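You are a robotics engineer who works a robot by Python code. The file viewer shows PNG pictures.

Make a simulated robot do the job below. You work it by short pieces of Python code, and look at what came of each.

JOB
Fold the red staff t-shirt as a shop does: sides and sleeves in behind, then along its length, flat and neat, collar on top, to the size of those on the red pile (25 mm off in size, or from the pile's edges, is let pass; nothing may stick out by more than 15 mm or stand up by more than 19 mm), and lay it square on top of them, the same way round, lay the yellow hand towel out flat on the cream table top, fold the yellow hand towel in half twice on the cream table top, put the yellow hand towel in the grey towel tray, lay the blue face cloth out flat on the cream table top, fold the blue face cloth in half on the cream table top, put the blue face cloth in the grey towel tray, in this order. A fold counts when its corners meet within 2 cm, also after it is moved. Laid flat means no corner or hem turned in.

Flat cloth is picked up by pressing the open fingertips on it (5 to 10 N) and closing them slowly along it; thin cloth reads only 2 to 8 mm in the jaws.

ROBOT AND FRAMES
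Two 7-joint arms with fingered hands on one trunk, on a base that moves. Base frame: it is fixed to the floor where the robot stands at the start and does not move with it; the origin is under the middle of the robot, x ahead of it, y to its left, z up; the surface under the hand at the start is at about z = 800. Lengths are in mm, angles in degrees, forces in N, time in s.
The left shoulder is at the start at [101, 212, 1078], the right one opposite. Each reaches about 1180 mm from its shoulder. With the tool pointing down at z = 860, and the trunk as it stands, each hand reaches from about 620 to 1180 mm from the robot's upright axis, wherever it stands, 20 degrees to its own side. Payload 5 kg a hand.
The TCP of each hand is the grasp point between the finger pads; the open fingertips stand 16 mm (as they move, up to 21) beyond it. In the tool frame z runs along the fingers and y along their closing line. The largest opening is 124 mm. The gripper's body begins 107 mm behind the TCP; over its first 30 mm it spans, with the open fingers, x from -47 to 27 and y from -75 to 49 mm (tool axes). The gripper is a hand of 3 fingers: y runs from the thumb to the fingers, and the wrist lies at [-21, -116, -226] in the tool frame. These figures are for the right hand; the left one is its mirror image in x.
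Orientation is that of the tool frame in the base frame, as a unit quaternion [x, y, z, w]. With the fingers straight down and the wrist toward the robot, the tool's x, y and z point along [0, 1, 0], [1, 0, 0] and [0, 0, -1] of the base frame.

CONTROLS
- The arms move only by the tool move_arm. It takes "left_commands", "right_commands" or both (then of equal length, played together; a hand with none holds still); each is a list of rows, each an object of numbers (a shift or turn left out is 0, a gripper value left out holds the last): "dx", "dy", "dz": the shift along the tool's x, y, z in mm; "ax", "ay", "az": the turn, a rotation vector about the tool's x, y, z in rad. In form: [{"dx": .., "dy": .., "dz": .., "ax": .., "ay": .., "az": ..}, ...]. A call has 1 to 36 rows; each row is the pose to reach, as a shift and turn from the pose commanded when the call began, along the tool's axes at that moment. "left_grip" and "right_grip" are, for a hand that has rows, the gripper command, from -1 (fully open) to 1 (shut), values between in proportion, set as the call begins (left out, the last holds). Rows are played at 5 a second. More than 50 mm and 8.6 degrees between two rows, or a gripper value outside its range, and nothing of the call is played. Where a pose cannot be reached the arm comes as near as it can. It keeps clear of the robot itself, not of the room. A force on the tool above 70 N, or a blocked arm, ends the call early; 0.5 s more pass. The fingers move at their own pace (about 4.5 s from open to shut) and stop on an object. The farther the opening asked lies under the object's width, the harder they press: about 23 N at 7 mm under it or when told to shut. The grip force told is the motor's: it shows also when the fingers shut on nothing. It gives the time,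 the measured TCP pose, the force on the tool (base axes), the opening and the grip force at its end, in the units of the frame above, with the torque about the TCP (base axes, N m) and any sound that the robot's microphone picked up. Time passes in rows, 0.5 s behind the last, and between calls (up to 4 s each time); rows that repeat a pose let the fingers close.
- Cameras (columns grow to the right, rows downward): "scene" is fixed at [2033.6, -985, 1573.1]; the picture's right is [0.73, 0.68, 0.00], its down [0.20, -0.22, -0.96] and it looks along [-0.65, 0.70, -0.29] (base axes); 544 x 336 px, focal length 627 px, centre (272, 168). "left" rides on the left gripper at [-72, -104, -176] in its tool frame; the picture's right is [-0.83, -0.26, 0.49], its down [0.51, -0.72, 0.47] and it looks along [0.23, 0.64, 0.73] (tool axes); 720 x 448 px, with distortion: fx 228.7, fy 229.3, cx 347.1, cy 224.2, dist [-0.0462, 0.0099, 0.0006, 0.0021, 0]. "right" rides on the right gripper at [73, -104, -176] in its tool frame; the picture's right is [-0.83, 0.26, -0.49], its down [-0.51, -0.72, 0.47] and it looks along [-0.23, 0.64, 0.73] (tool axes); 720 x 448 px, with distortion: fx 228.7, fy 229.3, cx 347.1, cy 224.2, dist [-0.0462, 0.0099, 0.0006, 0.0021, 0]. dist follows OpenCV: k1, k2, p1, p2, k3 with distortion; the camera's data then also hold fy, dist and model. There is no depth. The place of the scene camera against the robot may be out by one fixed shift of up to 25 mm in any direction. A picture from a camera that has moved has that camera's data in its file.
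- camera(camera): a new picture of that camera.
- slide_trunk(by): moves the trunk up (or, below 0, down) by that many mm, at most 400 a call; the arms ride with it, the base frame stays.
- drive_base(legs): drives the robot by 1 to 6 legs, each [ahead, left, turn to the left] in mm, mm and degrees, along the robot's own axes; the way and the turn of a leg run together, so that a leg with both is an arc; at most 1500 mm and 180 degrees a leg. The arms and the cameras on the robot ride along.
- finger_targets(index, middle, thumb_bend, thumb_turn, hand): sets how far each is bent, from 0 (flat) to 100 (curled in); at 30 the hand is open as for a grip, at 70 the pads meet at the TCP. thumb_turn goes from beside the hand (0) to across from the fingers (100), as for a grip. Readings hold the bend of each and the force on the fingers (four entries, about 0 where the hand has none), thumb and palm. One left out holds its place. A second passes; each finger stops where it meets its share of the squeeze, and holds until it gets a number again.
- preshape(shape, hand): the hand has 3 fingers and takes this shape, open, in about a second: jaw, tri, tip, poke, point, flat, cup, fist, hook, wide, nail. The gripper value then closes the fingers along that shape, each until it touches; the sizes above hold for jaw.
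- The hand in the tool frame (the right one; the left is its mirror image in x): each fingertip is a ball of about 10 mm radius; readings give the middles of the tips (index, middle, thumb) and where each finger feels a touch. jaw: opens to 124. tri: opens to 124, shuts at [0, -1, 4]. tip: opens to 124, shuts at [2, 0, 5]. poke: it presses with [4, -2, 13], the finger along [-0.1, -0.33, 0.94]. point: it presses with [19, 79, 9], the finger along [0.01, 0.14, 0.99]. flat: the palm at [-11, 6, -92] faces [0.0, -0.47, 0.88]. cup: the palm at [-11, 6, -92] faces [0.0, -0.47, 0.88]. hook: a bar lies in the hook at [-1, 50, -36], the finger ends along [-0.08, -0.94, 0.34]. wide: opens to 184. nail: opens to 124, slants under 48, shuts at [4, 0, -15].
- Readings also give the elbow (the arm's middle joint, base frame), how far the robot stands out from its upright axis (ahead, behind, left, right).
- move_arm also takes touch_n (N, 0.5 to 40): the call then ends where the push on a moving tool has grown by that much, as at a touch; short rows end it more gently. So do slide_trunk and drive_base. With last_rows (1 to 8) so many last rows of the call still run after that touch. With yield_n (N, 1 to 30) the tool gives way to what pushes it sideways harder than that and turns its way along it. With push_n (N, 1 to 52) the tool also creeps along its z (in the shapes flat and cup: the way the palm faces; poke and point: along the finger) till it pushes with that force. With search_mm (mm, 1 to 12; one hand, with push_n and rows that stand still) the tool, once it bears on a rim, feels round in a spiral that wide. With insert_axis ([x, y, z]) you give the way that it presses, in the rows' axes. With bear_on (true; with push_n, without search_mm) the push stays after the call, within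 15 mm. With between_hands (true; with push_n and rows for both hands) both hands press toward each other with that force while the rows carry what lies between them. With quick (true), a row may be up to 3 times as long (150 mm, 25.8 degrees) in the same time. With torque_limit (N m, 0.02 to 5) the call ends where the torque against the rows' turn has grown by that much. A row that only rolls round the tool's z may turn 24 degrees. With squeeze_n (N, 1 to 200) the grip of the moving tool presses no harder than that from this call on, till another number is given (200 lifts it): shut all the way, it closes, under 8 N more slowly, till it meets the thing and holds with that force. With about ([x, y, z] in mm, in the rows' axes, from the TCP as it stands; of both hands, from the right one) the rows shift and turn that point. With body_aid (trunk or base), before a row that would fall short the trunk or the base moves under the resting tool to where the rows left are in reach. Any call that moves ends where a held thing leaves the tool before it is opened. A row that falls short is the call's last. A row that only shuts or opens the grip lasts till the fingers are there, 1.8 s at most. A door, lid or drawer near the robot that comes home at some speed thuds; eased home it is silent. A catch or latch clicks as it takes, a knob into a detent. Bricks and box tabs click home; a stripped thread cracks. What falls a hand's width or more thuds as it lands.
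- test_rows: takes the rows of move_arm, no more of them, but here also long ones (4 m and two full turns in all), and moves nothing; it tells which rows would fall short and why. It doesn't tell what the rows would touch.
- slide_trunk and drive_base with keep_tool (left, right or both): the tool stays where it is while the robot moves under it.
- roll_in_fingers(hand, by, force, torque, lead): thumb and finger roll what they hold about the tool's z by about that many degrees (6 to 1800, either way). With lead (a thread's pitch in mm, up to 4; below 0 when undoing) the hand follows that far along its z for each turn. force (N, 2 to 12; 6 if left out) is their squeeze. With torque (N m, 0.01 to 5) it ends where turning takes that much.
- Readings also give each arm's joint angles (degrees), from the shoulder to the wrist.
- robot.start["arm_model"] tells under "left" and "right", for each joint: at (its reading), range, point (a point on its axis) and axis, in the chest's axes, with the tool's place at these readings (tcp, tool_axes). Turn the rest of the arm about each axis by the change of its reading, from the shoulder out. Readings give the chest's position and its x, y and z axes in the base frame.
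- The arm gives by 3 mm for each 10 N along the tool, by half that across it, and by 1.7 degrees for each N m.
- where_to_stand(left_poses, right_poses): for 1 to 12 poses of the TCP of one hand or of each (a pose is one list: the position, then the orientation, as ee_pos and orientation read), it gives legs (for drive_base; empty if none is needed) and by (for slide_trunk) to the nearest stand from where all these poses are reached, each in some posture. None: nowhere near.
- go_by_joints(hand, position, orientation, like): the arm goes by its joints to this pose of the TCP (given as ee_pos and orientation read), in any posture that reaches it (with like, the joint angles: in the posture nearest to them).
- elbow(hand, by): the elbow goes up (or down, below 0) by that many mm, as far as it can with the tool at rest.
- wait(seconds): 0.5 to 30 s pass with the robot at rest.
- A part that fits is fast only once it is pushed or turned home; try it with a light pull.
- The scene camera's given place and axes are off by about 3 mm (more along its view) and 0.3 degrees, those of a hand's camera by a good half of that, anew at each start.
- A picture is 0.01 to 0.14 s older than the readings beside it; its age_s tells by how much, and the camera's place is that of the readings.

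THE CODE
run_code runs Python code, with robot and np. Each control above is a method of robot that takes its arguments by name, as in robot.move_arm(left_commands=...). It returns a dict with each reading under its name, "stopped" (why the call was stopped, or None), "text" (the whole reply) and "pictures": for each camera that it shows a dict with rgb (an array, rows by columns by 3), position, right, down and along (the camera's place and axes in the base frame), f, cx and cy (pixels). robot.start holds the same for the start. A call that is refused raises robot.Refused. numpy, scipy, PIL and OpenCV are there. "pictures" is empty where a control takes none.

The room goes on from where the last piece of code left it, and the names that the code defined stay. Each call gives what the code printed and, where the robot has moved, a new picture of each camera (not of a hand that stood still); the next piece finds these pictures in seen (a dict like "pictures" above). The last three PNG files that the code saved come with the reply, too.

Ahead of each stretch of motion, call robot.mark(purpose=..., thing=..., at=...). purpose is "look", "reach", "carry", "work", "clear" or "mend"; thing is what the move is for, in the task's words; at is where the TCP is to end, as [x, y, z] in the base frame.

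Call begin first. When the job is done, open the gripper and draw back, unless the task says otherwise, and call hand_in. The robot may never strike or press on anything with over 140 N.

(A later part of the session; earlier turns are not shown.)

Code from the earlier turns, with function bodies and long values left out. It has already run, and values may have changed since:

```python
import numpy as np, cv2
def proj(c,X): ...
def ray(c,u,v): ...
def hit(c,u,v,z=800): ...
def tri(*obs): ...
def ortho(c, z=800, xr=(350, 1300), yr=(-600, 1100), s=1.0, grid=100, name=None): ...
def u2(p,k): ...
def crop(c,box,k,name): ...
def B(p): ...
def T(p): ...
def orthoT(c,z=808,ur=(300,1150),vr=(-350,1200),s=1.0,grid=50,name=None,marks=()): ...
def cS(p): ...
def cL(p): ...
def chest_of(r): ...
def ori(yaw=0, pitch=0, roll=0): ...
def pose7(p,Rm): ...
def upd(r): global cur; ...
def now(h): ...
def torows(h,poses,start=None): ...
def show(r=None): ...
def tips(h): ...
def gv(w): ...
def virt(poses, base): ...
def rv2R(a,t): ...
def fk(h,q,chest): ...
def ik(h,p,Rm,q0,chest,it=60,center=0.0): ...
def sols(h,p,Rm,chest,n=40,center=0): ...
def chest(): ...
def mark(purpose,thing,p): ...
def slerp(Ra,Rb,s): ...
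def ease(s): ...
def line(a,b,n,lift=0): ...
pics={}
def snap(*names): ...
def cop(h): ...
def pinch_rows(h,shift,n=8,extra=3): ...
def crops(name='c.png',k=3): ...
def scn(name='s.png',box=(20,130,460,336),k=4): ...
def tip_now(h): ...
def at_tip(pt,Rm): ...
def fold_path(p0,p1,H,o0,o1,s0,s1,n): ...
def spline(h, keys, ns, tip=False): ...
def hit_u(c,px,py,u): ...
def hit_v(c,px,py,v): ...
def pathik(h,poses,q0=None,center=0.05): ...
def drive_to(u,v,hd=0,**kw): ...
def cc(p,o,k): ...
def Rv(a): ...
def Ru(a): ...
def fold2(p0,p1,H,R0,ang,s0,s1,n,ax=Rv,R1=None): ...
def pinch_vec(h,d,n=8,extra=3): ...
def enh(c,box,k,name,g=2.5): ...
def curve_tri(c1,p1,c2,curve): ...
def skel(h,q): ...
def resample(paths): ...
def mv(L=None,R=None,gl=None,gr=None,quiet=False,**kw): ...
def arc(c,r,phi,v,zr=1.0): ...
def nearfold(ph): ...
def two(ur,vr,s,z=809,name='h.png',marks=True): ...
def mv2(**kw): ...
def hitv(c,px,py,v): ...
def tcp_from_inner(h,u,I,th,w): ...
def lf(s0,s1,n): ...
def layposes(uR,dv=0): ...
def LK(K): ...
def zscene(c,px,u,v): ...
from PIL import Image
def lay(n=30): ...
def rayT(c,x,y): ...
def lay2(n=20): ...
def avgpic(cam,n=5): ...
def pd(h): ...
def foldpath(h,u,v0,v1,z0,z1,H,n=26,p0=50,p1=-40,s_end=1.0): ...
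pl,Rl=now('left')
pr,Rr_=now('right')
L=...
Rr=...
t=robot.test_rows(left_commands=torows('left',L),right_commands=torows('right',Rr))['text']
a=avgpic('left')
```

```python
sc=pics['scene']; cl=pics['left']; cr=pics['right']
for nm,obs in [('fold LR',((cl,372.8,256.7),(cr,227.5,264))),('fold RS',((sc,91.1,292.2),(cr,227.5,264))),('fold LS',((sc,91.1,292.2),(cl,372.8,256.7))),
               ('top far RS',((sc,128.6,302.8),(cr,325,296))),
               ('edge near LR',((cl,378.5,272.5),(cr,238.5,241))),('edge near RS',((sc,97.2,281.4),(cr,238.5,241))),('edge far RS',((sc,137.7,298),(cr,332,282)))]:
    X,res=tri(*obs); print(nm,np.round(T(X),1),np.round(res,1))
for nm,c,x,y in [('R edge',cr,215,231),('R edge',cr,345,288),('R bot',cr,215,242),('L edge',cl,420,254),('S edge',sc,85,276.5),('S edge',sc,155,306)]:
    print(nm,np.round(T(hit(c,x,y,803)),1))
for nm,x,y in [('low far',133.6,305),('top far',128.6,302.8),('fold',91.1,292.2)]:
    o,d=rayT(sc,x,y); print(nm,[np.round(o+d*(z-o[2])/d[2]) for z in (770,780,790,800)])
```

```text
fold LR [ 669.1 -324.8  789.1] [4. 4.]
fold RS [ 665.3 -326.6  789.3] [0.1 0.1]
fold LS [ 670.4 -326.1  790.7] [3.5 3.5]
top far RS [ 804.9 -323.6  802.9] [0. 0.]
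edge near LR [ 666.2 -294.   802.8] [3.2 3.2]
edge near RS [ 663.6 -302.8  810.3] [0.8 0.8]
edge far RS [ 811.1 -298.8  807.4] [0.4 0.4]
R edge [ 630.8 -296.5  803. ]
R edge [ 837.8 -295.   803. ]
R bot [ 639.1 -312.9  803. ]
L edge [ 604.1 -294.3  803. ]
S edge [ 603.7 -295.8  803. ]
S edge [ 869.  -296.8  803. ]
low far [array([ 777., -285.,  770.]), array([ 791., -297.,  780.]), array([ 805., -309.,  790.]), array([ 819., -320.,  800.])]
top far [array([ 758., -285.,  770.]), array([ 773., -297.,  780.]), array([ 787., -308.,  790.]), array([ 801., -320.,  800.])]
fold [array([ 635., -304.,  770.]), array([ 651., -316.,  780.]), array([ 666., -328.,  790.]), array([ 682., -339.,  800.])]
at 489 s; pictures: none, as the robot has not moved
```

```python
def low_pose(h,u,v,z,pit,w,yawd=0):
    R=ori(90+yawd,pit) if h=='right' else ori(-90+yawd,-pit)
    off=np.array([0,-(w/2+10.5),3.5]) if h=='right' else np.array([0,w/2+10,4.5])
    p=np.array([u,v,z])-R@off
    return (p,R)
PL,PR=55,58; wL,wR=58,48
uL,uR=692,785
La=low_pose('left',uL,-352,775,PL,wL); Lb=low_pose('left',uL,-311,761,PL,wL); Lc=low_pose('left',uL,-309,796,PL,wL)
Ra=low_pose('right',uR,-352,775,PR,wR); Rb=low_pose('right',uR,-310,769,PR,wR); Rc=low_pose('right',uR,-309,796,PR,wR)
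print(np.round([La[0],Lb[0],Lc[0],Ra[0],Rb[0],Rc[0]]))
L=spline('left',[(np.array([685,-345,880.]),ori(-90,-38)),La],[7,7]); Rr=spline('right',[(np.array([780,-385,870.]),ori(90,42)),Ra],[7,7])
t=robot.test_rows(left_commands=torows('left',L+[Lb,Lc]),right_commands=torows('right',Rr+[Rb,Rc]))['text']; print(t[:700])
```

```text
[[ 690. -333.  810.]
 [ 690. -292.  796.]
 [ 690. -290.  831.]
 [ 783. -337.  806.]
 [ 783. -295.  800.]
 [ 783. -294.  827.]]
every row is in reach
left fingertips at the last pose, as now bent (base frame): [[713.0, -211.0, 810.0], [737.0, -209.0, 809.0], [718.0, -185.0, 848.0]]
right fingertips at the last pose, as now bent (base frame): [[803.0, -173.0, 852.0], [827.0, -170.0, 852.0], [815.0, -208.0, 798.0]]
at 489 s; pictures: scene
```

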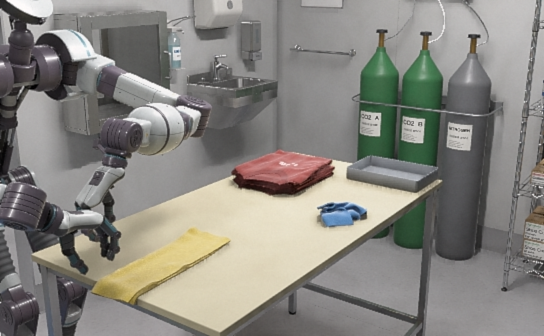

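```python
def toT(R): 
    return np.column_stack([T(R[:,i]*1.0)-T(np.zeros(3)) for i in range(3)])
print(np.round(toT(ori(90,0)),2))
def low_pose(h,u,v,z,pit,w,yawd=0):
    R=ori(90+yawd,pit) if h=='right' else ori(-90+yawd,-pit)
    off=np.array([0,-(w/2+10.5),3.5]) if h=='right' else np.array([0,w/2+10,4.5])
    return (np.array([u,v,z])-toT(R)@off,R)
La=low_pose('left',uL,-352,768,PL,wL); Ra=low_pose('right',uR,-350,772,PR,wR)
L=spline('left',[(np.array([685,-345,880.]),ori(-90,-38)),La],[7,7]); Rr=spline('right',[(np.array([780,-385,870.]),ori(90,42)),Ra],[7,7])
mv2(L=L,R=Rr,gl=gv(wL),gr=gv(wR))
snap(); Y16=dict(pics)
print(tips('left'),tips('right'))
crop(pics['left'],(270,170,490,370),5,'a.png'); crop(pics['right'],(130,130,420,370),4,'b.png')
```

```text
[[-1. -0.  0.]
 [-0.  1.  0.]
 [ 0.  0. -1.]]
t 491.9 stopped: None
  left [ 691.8 -332.8  802.6] F [1.6, -0.2, 0.8] w 56.6 g 0.1 q [95, -19, -96, 44, 70, -94, -25] elb [ 499.  -76. 1131.]
  right [ 784.9 -334.1  803.3] F [-0.3, 0.4, 0.2] w 47.9 g 0.1 q [68, 30, -41, 36, 144, -95, -109] elb [ 398. -530.  989.]
[[ 683.65576327 -351.53817515  767.74687285]
 [ 707.46516051 -350.68533032  769.57040198]
 [ 693.04707922 -306.91415522  833.25778819]] [[ 776.83608722 -312.2033793   829.36085   ]
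 [ 800.63590904 -312.38232836  829.23255893]
 [ 784.62067628 -349.90728471  771.67102689]]
at 492 s; pictures: scene, right, left, a.png, b.png
```

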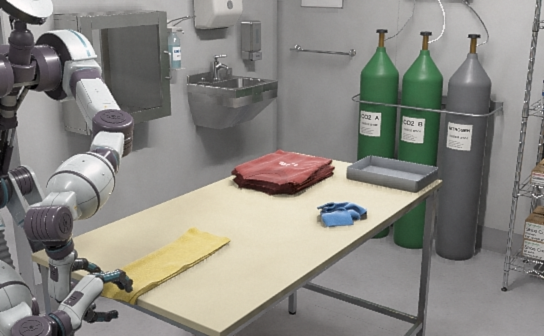

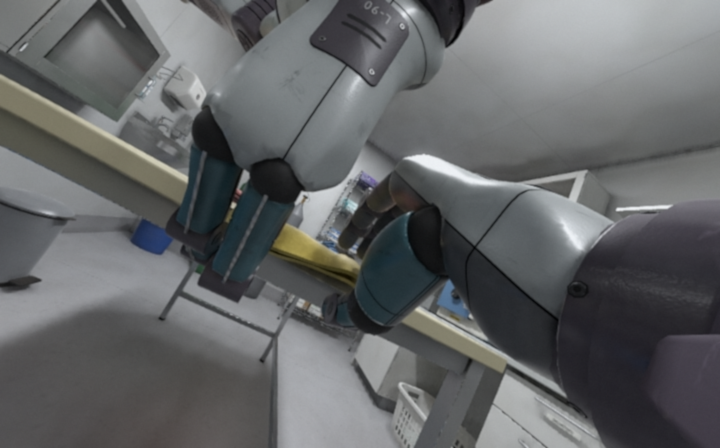

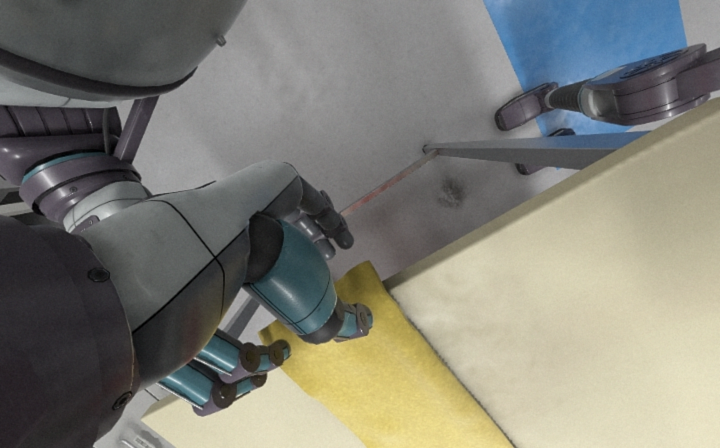

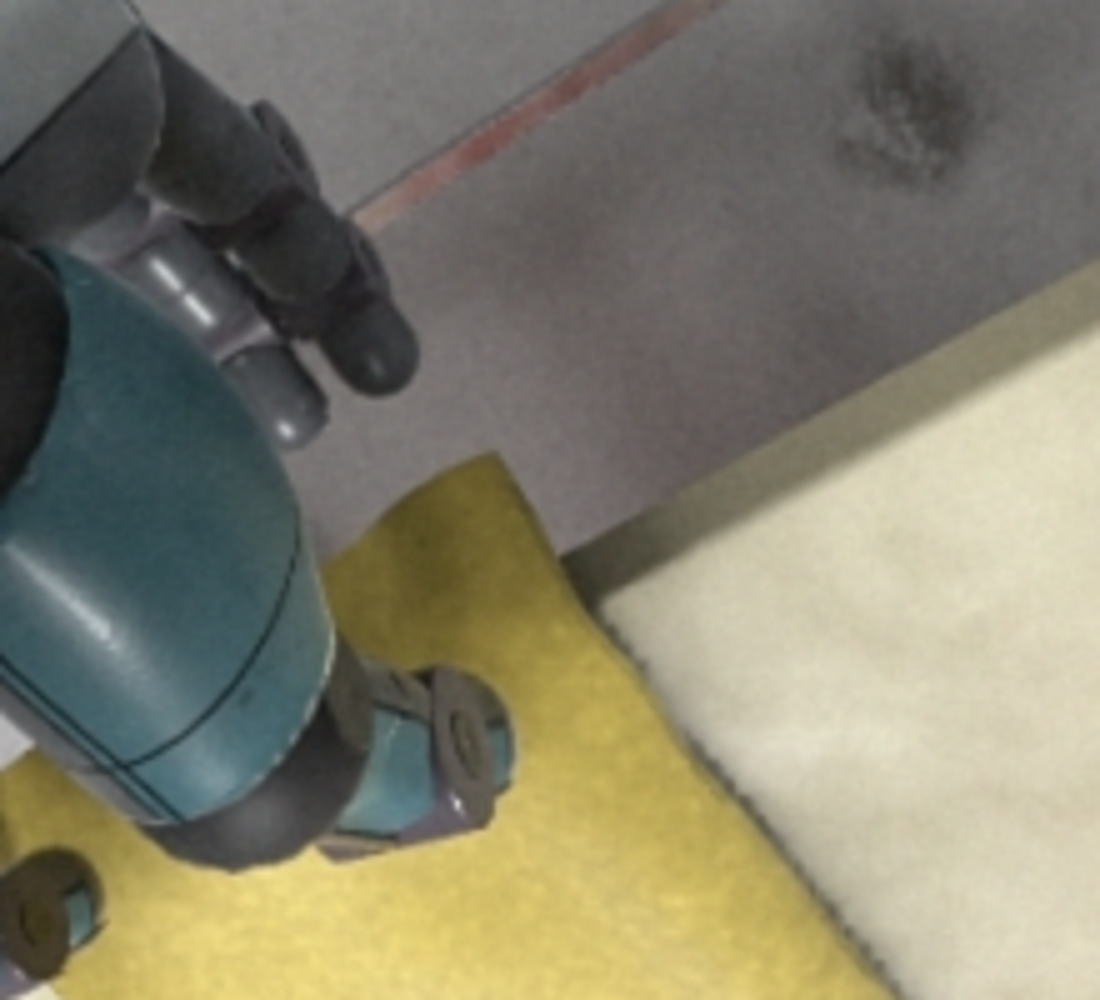

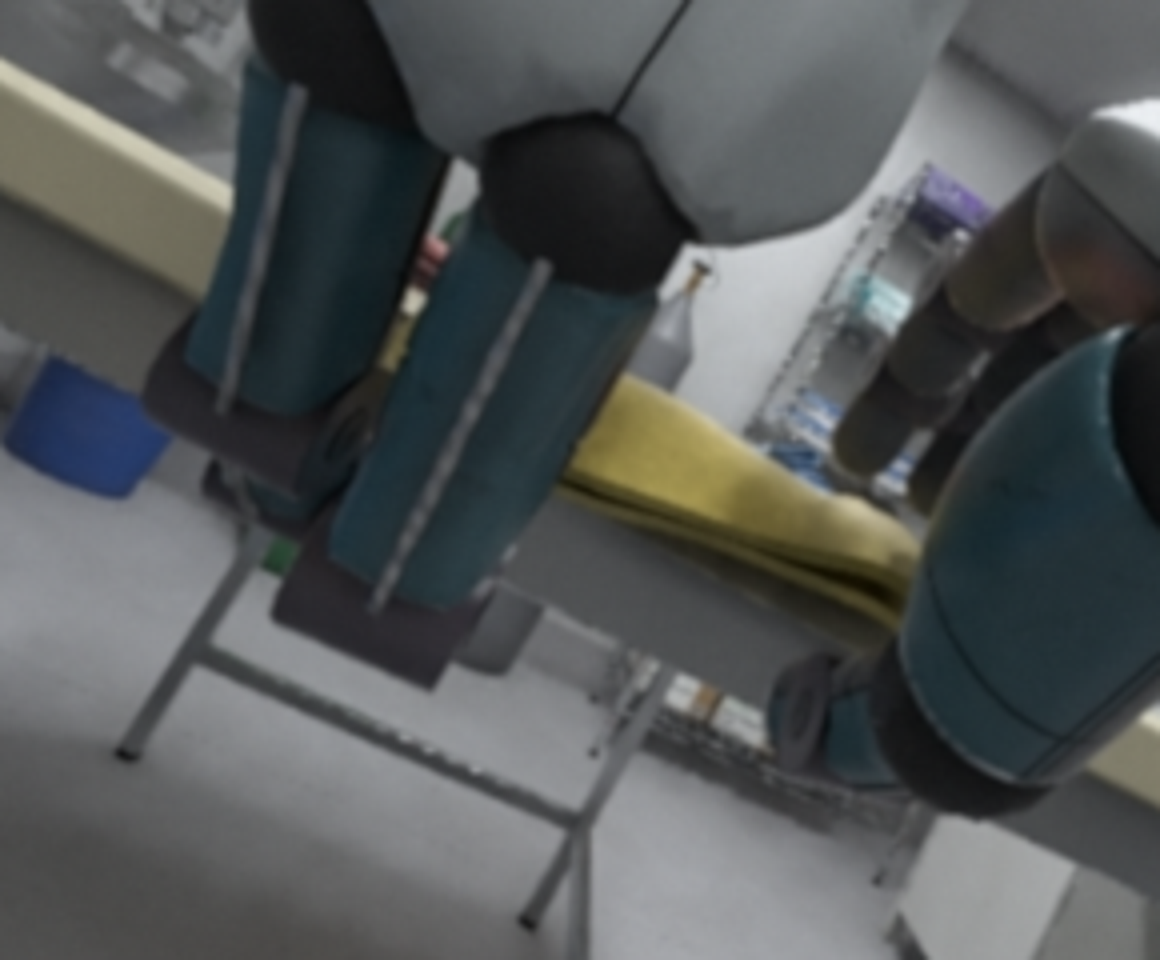

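```python
Lb=low_pose('left',uL,-311,761,PL,wL); Lc=low_pose('left',uL,-309,797,PL,wL)
Rb=low_pose('right',uR,-310,769,PR,wR); Rc=low_pose('right',uR,-308.5,797,PR,wR)
L=spline('left',[Lb],[5]); Rr=spline('right',[Rb],[5])
L+=[(Lb[0]+(Lc[0]-Lb[0])*ease(i/5),Lb[1]) for i in range(1,6)]; Rr+=[(Rb[0]+(Rc[0]-Rb[0])*ease(i/5),Rb[1]) for i in range(1,6)]
mv2(L=L,R=Rr)
print(tips('left'),tips('right'))
snap()
crop(pics['left'],(240,170,460,400),4,'a.png'); crop(pics['right'],(180,150,420,350),5,'b.png'); crop(pics['scene'],(60,250,180,336),10,'c.png')
```

```text
t 494.3 stopped: None
  left [ 692.  -290.1  832. ] F [1.8, -0.1, 0.7] w 56.6 g 0.1 q [98, -11, -95, 56, 71, -96, -21] elb [ 525.  -16. 1143.]
  right [ 784.9 -293.6  827.9] F [-0.3, 0.4, 0.0] w 47.9 g 0.1 q [65, 30, -36, 46, 140, -90, -103] elb [ 383. -532.  974.]
[[ 684.08996645 -308.96769931  797.16161213]
 [ 707.88478139 -307.87693572  799.04761767]
 [ 692.86385693 -264.1270028   862.6101475 ]] [[ 776.6110667  -271.70830279  853.91969741]
 [ 800.41157143 -271.67389304  853.79808016]
 [ 784.75000286 -309.44320892  796.29908845]]
at 494 s; pictures: scene, right, left, a.png, b.png, c.png
```

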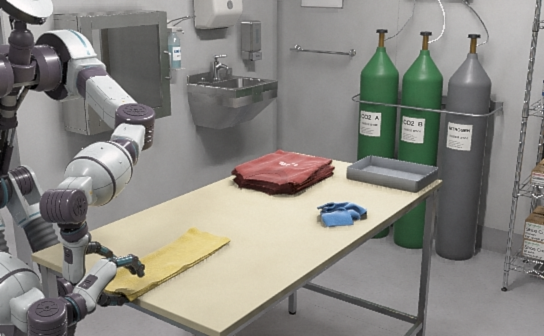

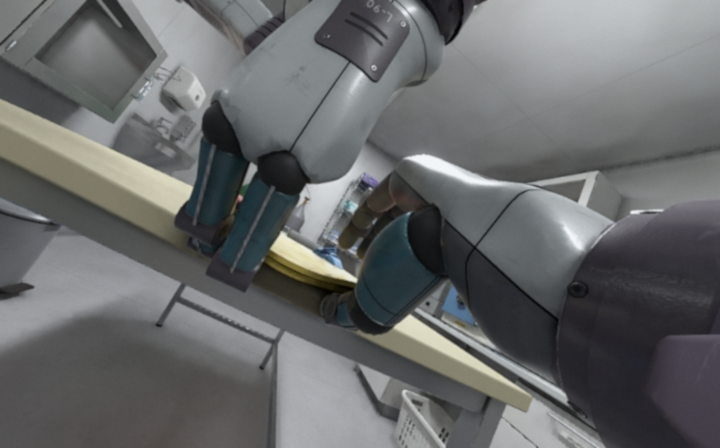

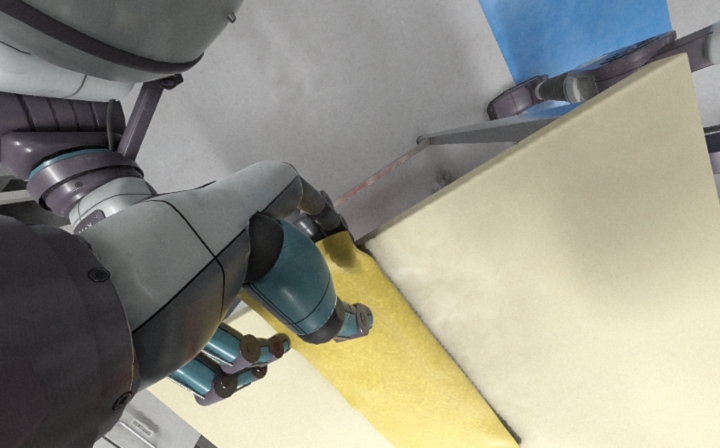

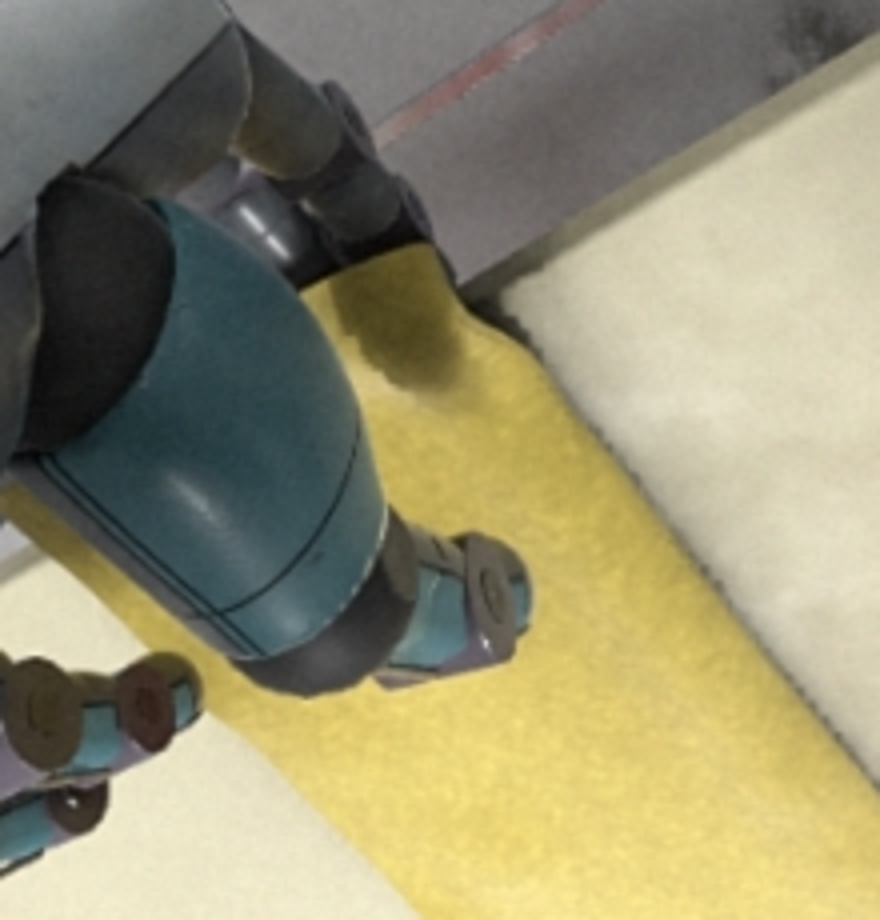

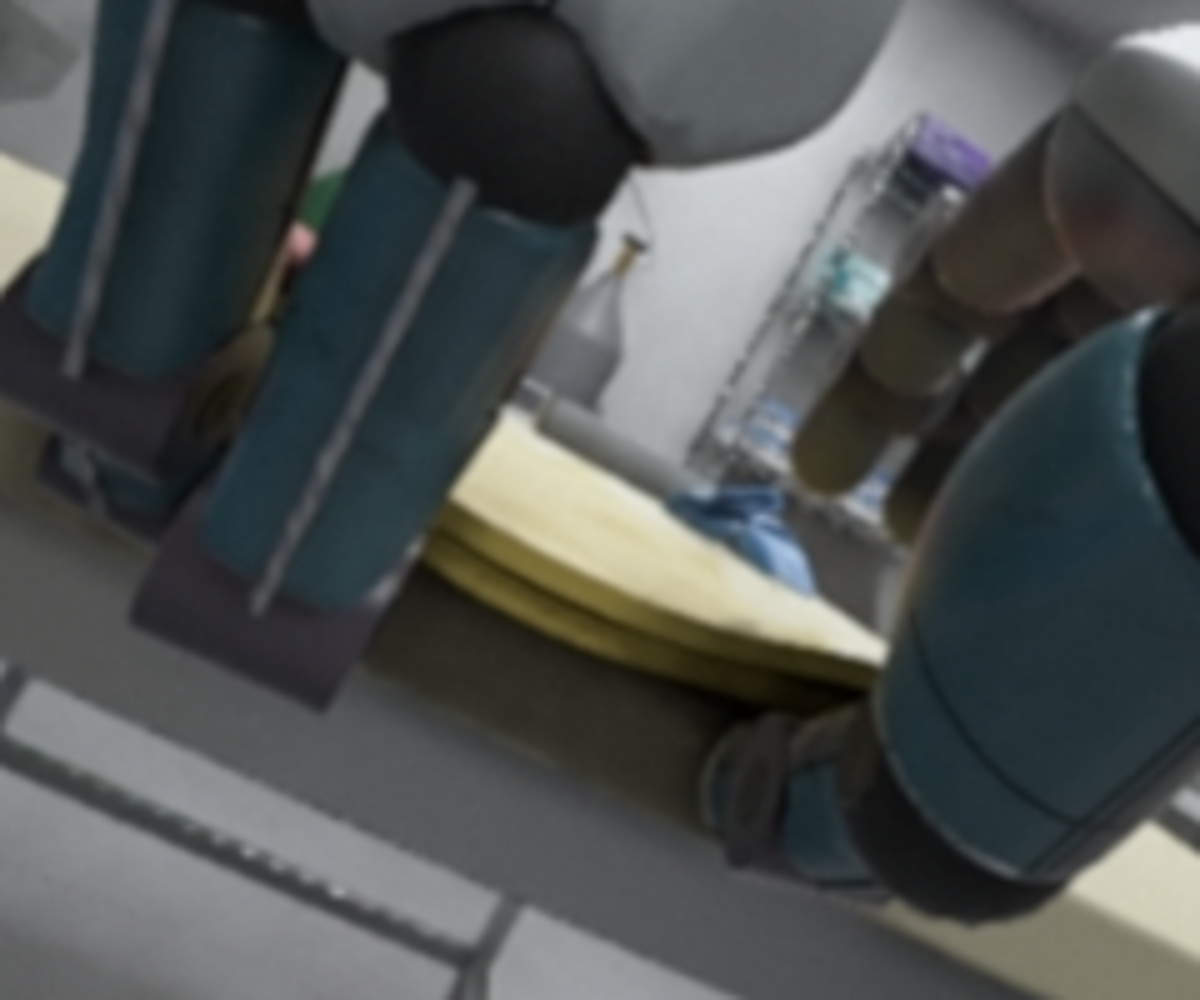

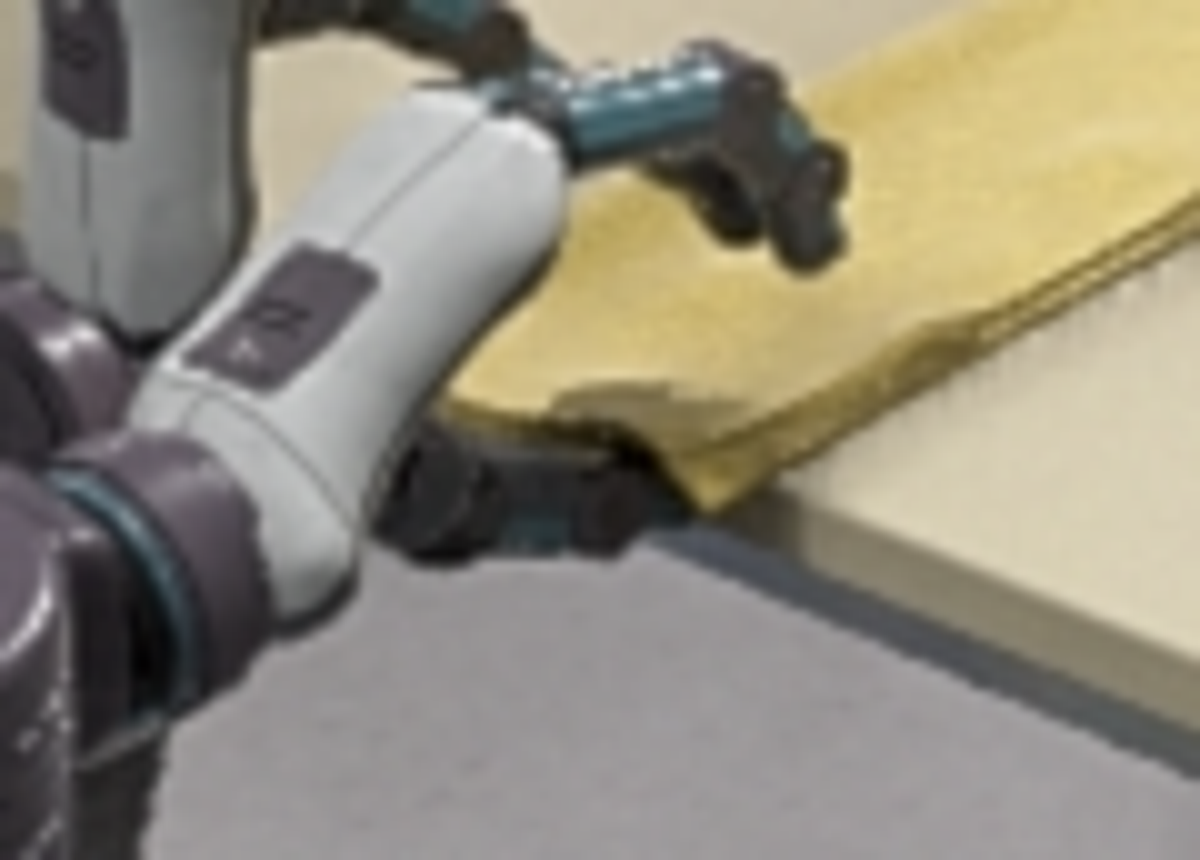

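```python
Ld=low_pose('left',uL,-310,803,PL,4); Rd=low_pose('right',uR,-309.5,803,PR,4)
L=[(Lc[0]+(Ld[0]-Lc[0])*min(1,i/10),Ld[1]) for i in range(1,14)]; Rr=[(Rc[0]+(Rd[0]-Rc[0])*min(1,i/8),Rd[1]) for i in range(1,14)]
mv2(L=L,R=Rr,gl=1,gr=1)
print(tips('left'),tips('right'),pd('left'),pd('right'))
snap(); Y17=dict(pics)
crop(pics['left'],(240,170,460,400),4,'a.png'); crop(pics['right'],(180,150,420,350),5,'b.png'); crop(pics['scene'],(60,210,240,336),7,'c.png')
```

```text
t 497.4 stopped: None
  left [ 691.1 -307.2  815.6] F [1.7, 0.4, 2.7] w 11.8 g 13.9 q [96, -14, -96, 51, 70, -96, -22] elb [ 514.  -44. 1134.]
  right [ 784.9 -306.   818.1] F [0.3, -0.1, 6.1] w 0.8 g 13.7 q [66, 29, -36, 43, 140, -92, -104] elb [ 386. -530.  975.]
[[ 682.25543588 -315.63234781  796.97532817]
 [ 706.75463357 -318.9523462   793.31651367]
 [ 690.34954595 -302.65099134  816.81266081]] [[ 775.85937877 -300.24356139  817.25298782]
 [ 799.76312095 -299.40159992  817.58796593]
 [ 784.38645991 -314.17733462  798.57281516]] [25.1 33. ] [24.8 28.6]
at 497 s; pictures: scene, right, left, a.png, b.png, c.png
```

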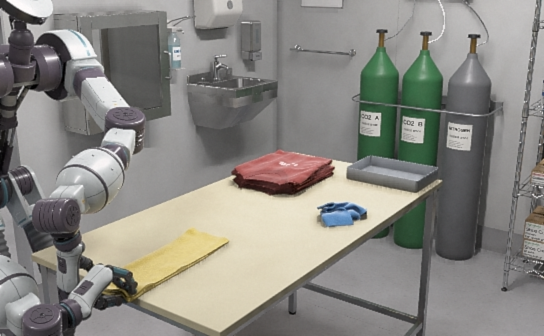

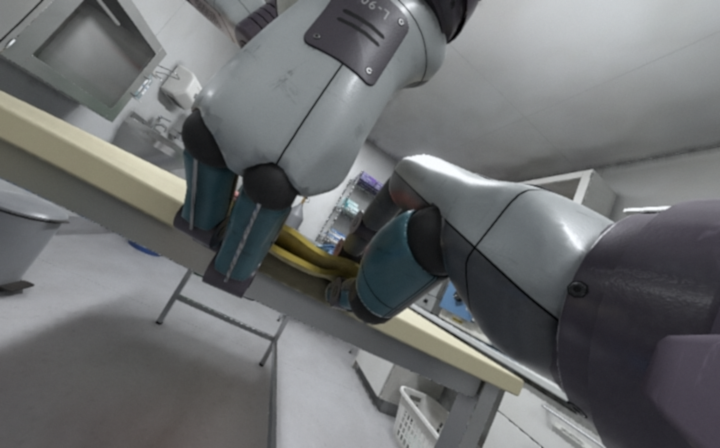

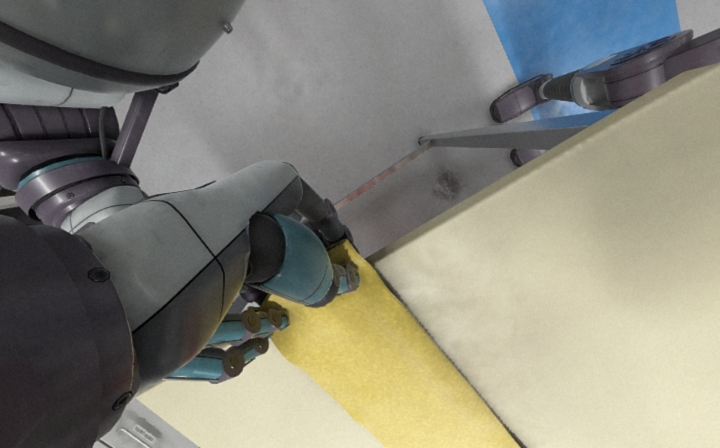

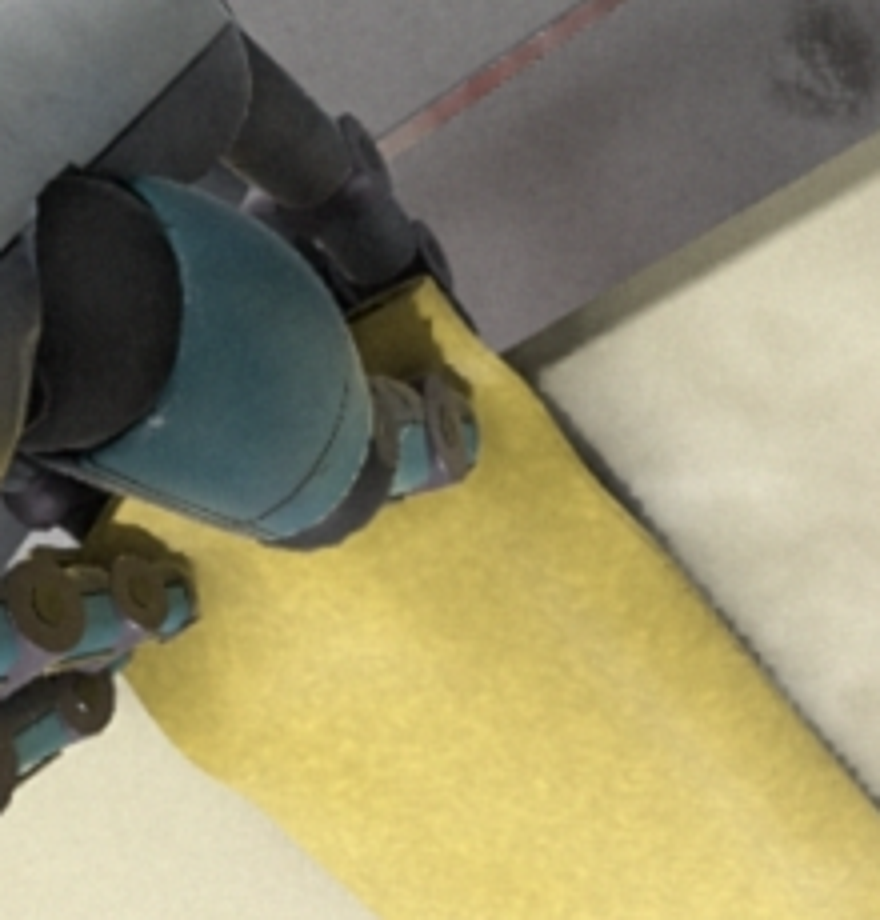

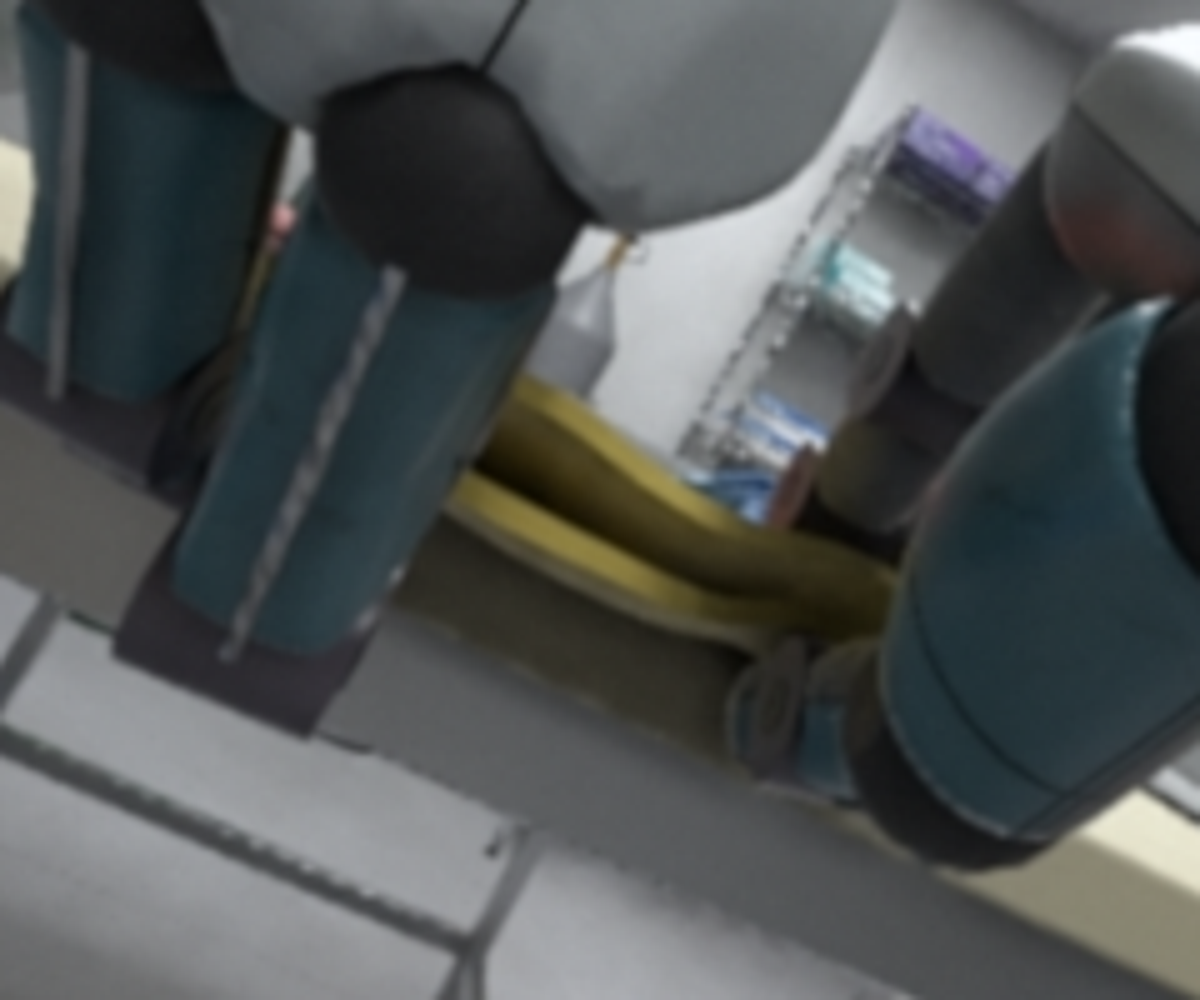

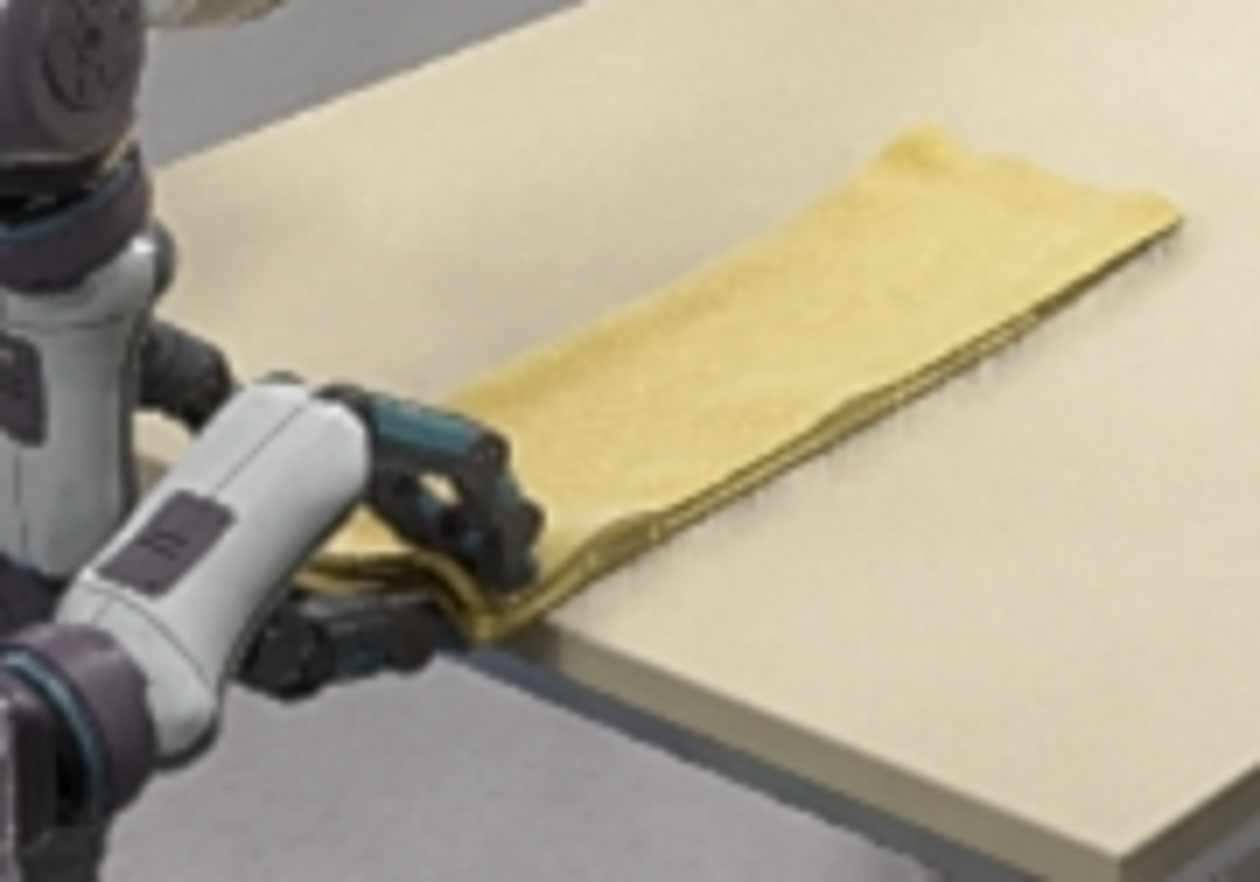

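```python
def fpath(h,p0,p1,H,pit0,pit1,s0,s1,n,yaw1=0):
    out=[]
    for i in range(1,n+1):
        s=s0+(s1-s0)*ease(i/n); a=np.pi*s; c=(1-np.cos(a))/2
        p=p0+(p1-p0)*c+np.array([0,0,H*np.sin(a)])
        pit=pit0+(pit1-pit0)*s
        R=ori(90+yaw1*s,pit) if h=='right' else ori(-90+yaw1*s,-pit)
        out.append((p-4.5*toT(R)[:,2],R))
    return out
def pinchpt(h):
    p,R=now(h); return p+4.5*toT(R)[:,2]
fL0=pinchpt('left'); fR0=pinchpt('right'); print(fL0,fR0)
fL1=np.array([668,71,832.]); fR1=np.array([758,87,832.])
L=fpath('left',fL0,fL1,158,PL,-38,0,0.9,30,4); Rr=fpath('right',fR0,fR1,158,PR,-38,0,0.9,30,4)
t=robot.test_rows(left_commands=torows('left',L),right_commands=torows('right',Rr))['text']; print(t[:600])
if t.startswith('every'):
    mark('work','fold the yellow hand towel in half a second time',fR1)
    mv2(L=L,R=Rr)
    snap(); Y18=dict(pics)
    crop(pics['left'],(200,150,480,380),4,'a.png'); crop(pics['right'],(140,150,420,400),4,'b.png'); crop(pics['scene'],(120,170,280,290),7,'c.png')
```

```text
[ 691.15405081 -303.5355253   813.05362215] [ 784.9504651  -302.17499818  815.71620508]
every row is in reach
left fingertips at the last pose, as now bent (base frame): [[650.0, 127.0, 889.0], [675.0, 127.0, 892.0], [654.0, 148.0, 879.0]]
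right fingertips at the last pose, as now bent (base frame): [[734.0, 172.0, 876.0], [757.0, 177.0, 875.0], [746.0, 155.0, 889.0]]
t 503.9 stopped: None
  left [668.7  64.1 883.7] F [-0.4, -0.1, -1.1] w 11.8 g 14.2 q [60, 54, -47, 97, 123, -58, -74] elb [ 285.  481. 1045.]
  right [758.6  80.4 882.1] F [-0.1, 0.2, 0.9] w 0.0 g 13.6 q [100, 1, -85, 64, 80, -81, -32] elb [ 545. -288. 1160.]
at 504 s; pictures: scene, right, left, a.png, b.png, c.png
```

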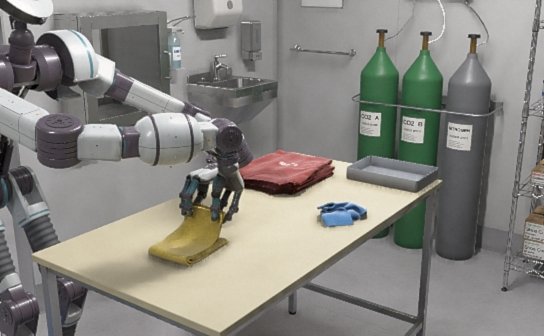

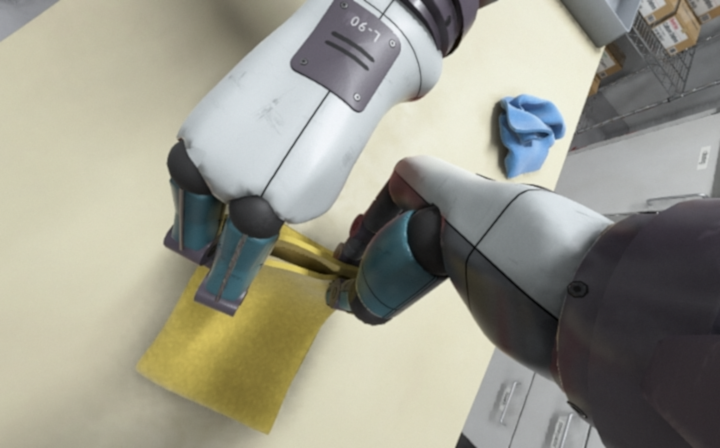

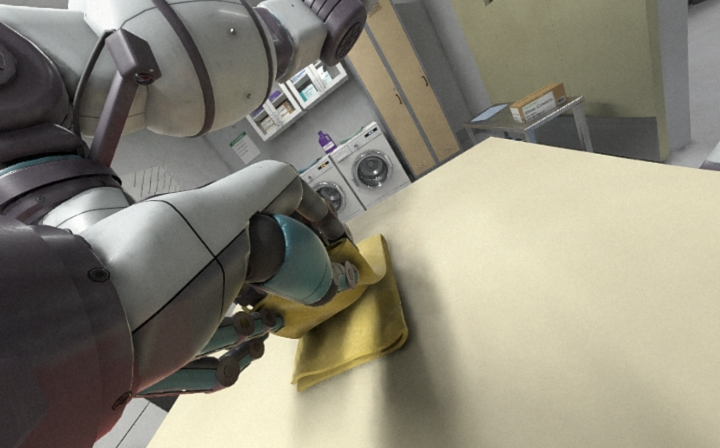

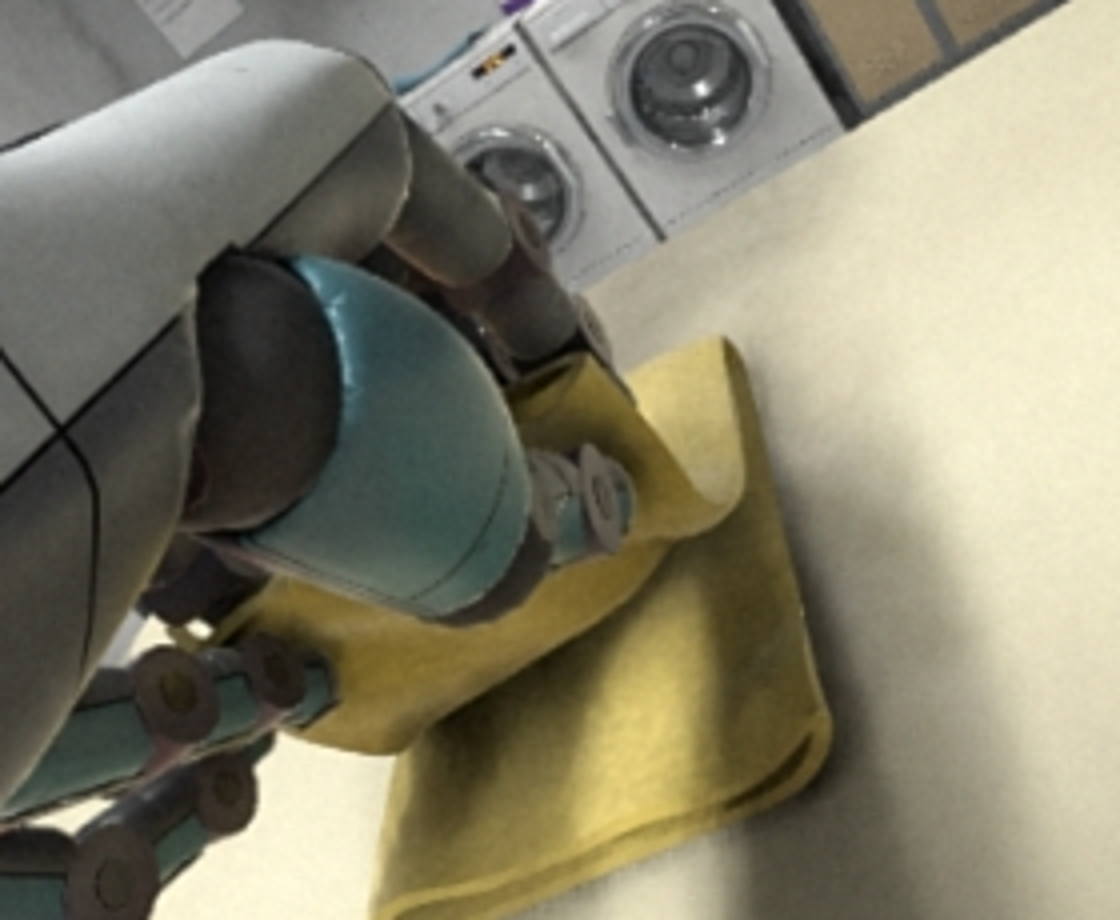

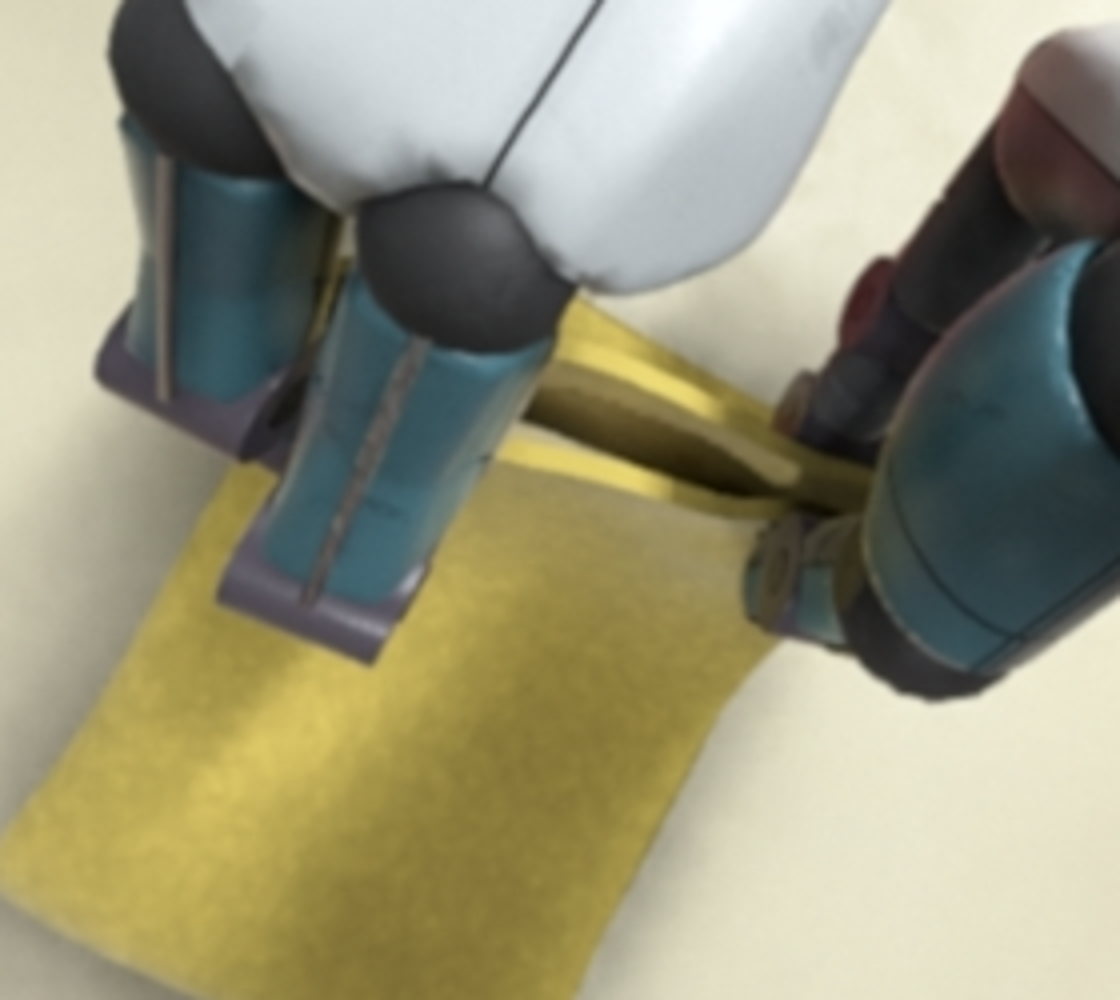

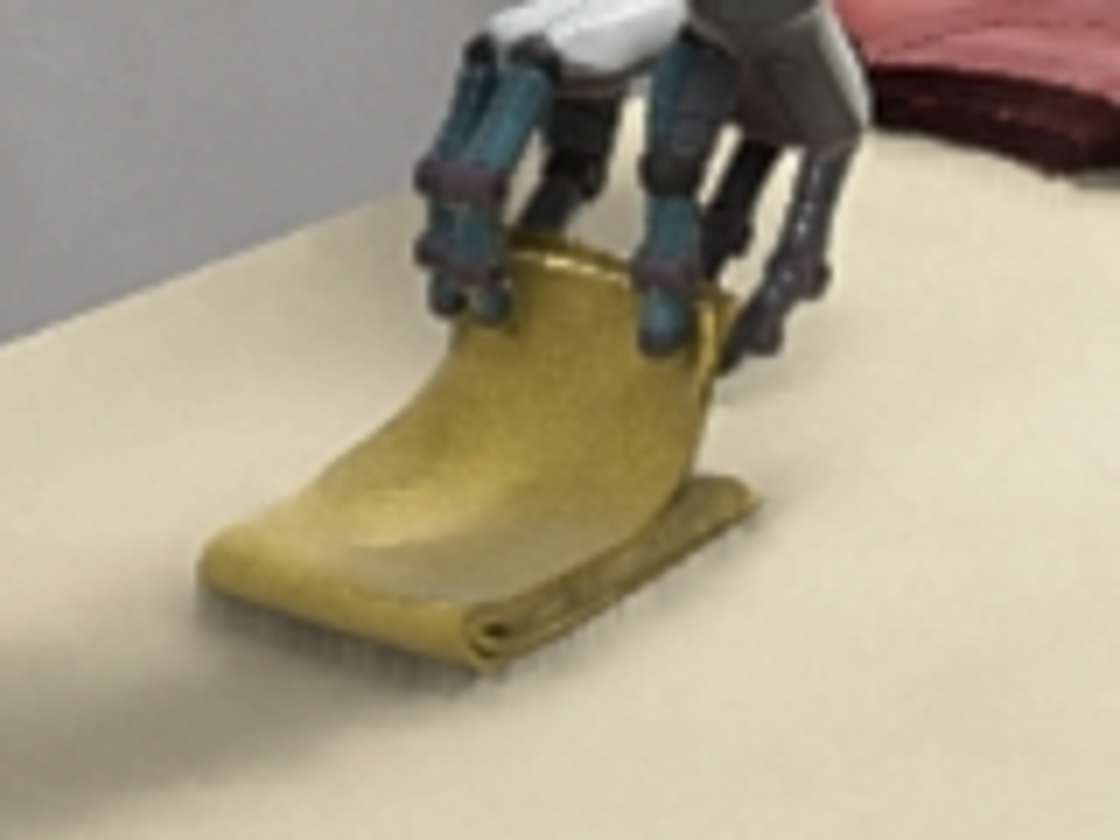

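```python
two((590,850),(-160,160),2.8,z=815)
sc=pics['scene']; cl=pics['left']; cr=pics['right']
for nm,obs in [('fold near',((cl,200+725/4,150+340/4),(cr,137,370))),('fold far',((sc,120+465/7,170+640/7),(cr,269,434))),
               ('low far corner',((sc,229.3,241),(cl,293,383))),
               ('held near corner',((sc,120+510/7,170+235/7),(cl,200+587/4,150+352/4)))]:
    X,res=tri(*obs); print(nm,np.round(T(X),1),np.round(res,1))
print(tips('left'),tips('right'))
```

```text
fold near [652.5 -98.3 820.7] [3.7 3.7]
fold far [ 793.6 -103.3  825.4] [0.9 0.9]
low far corner [781.6  96.7 812.2] [2.5 2.5]
held near corner [651.2  71.9 913. ] [6.5 6.5]
[[660.85829764  40.6240899  889.75731497]
 [687.19874184  40.75807186 893.02427806]
 [668.79027832  62.76740549 882.95016747]] [[749.26389811  76.47340619 880.65574845]
 [773.51186808  79.56196192 879.06931348]
 [760.21633184  57.08028767 889.40338523]]
at 504 s; pictures: h.png
```

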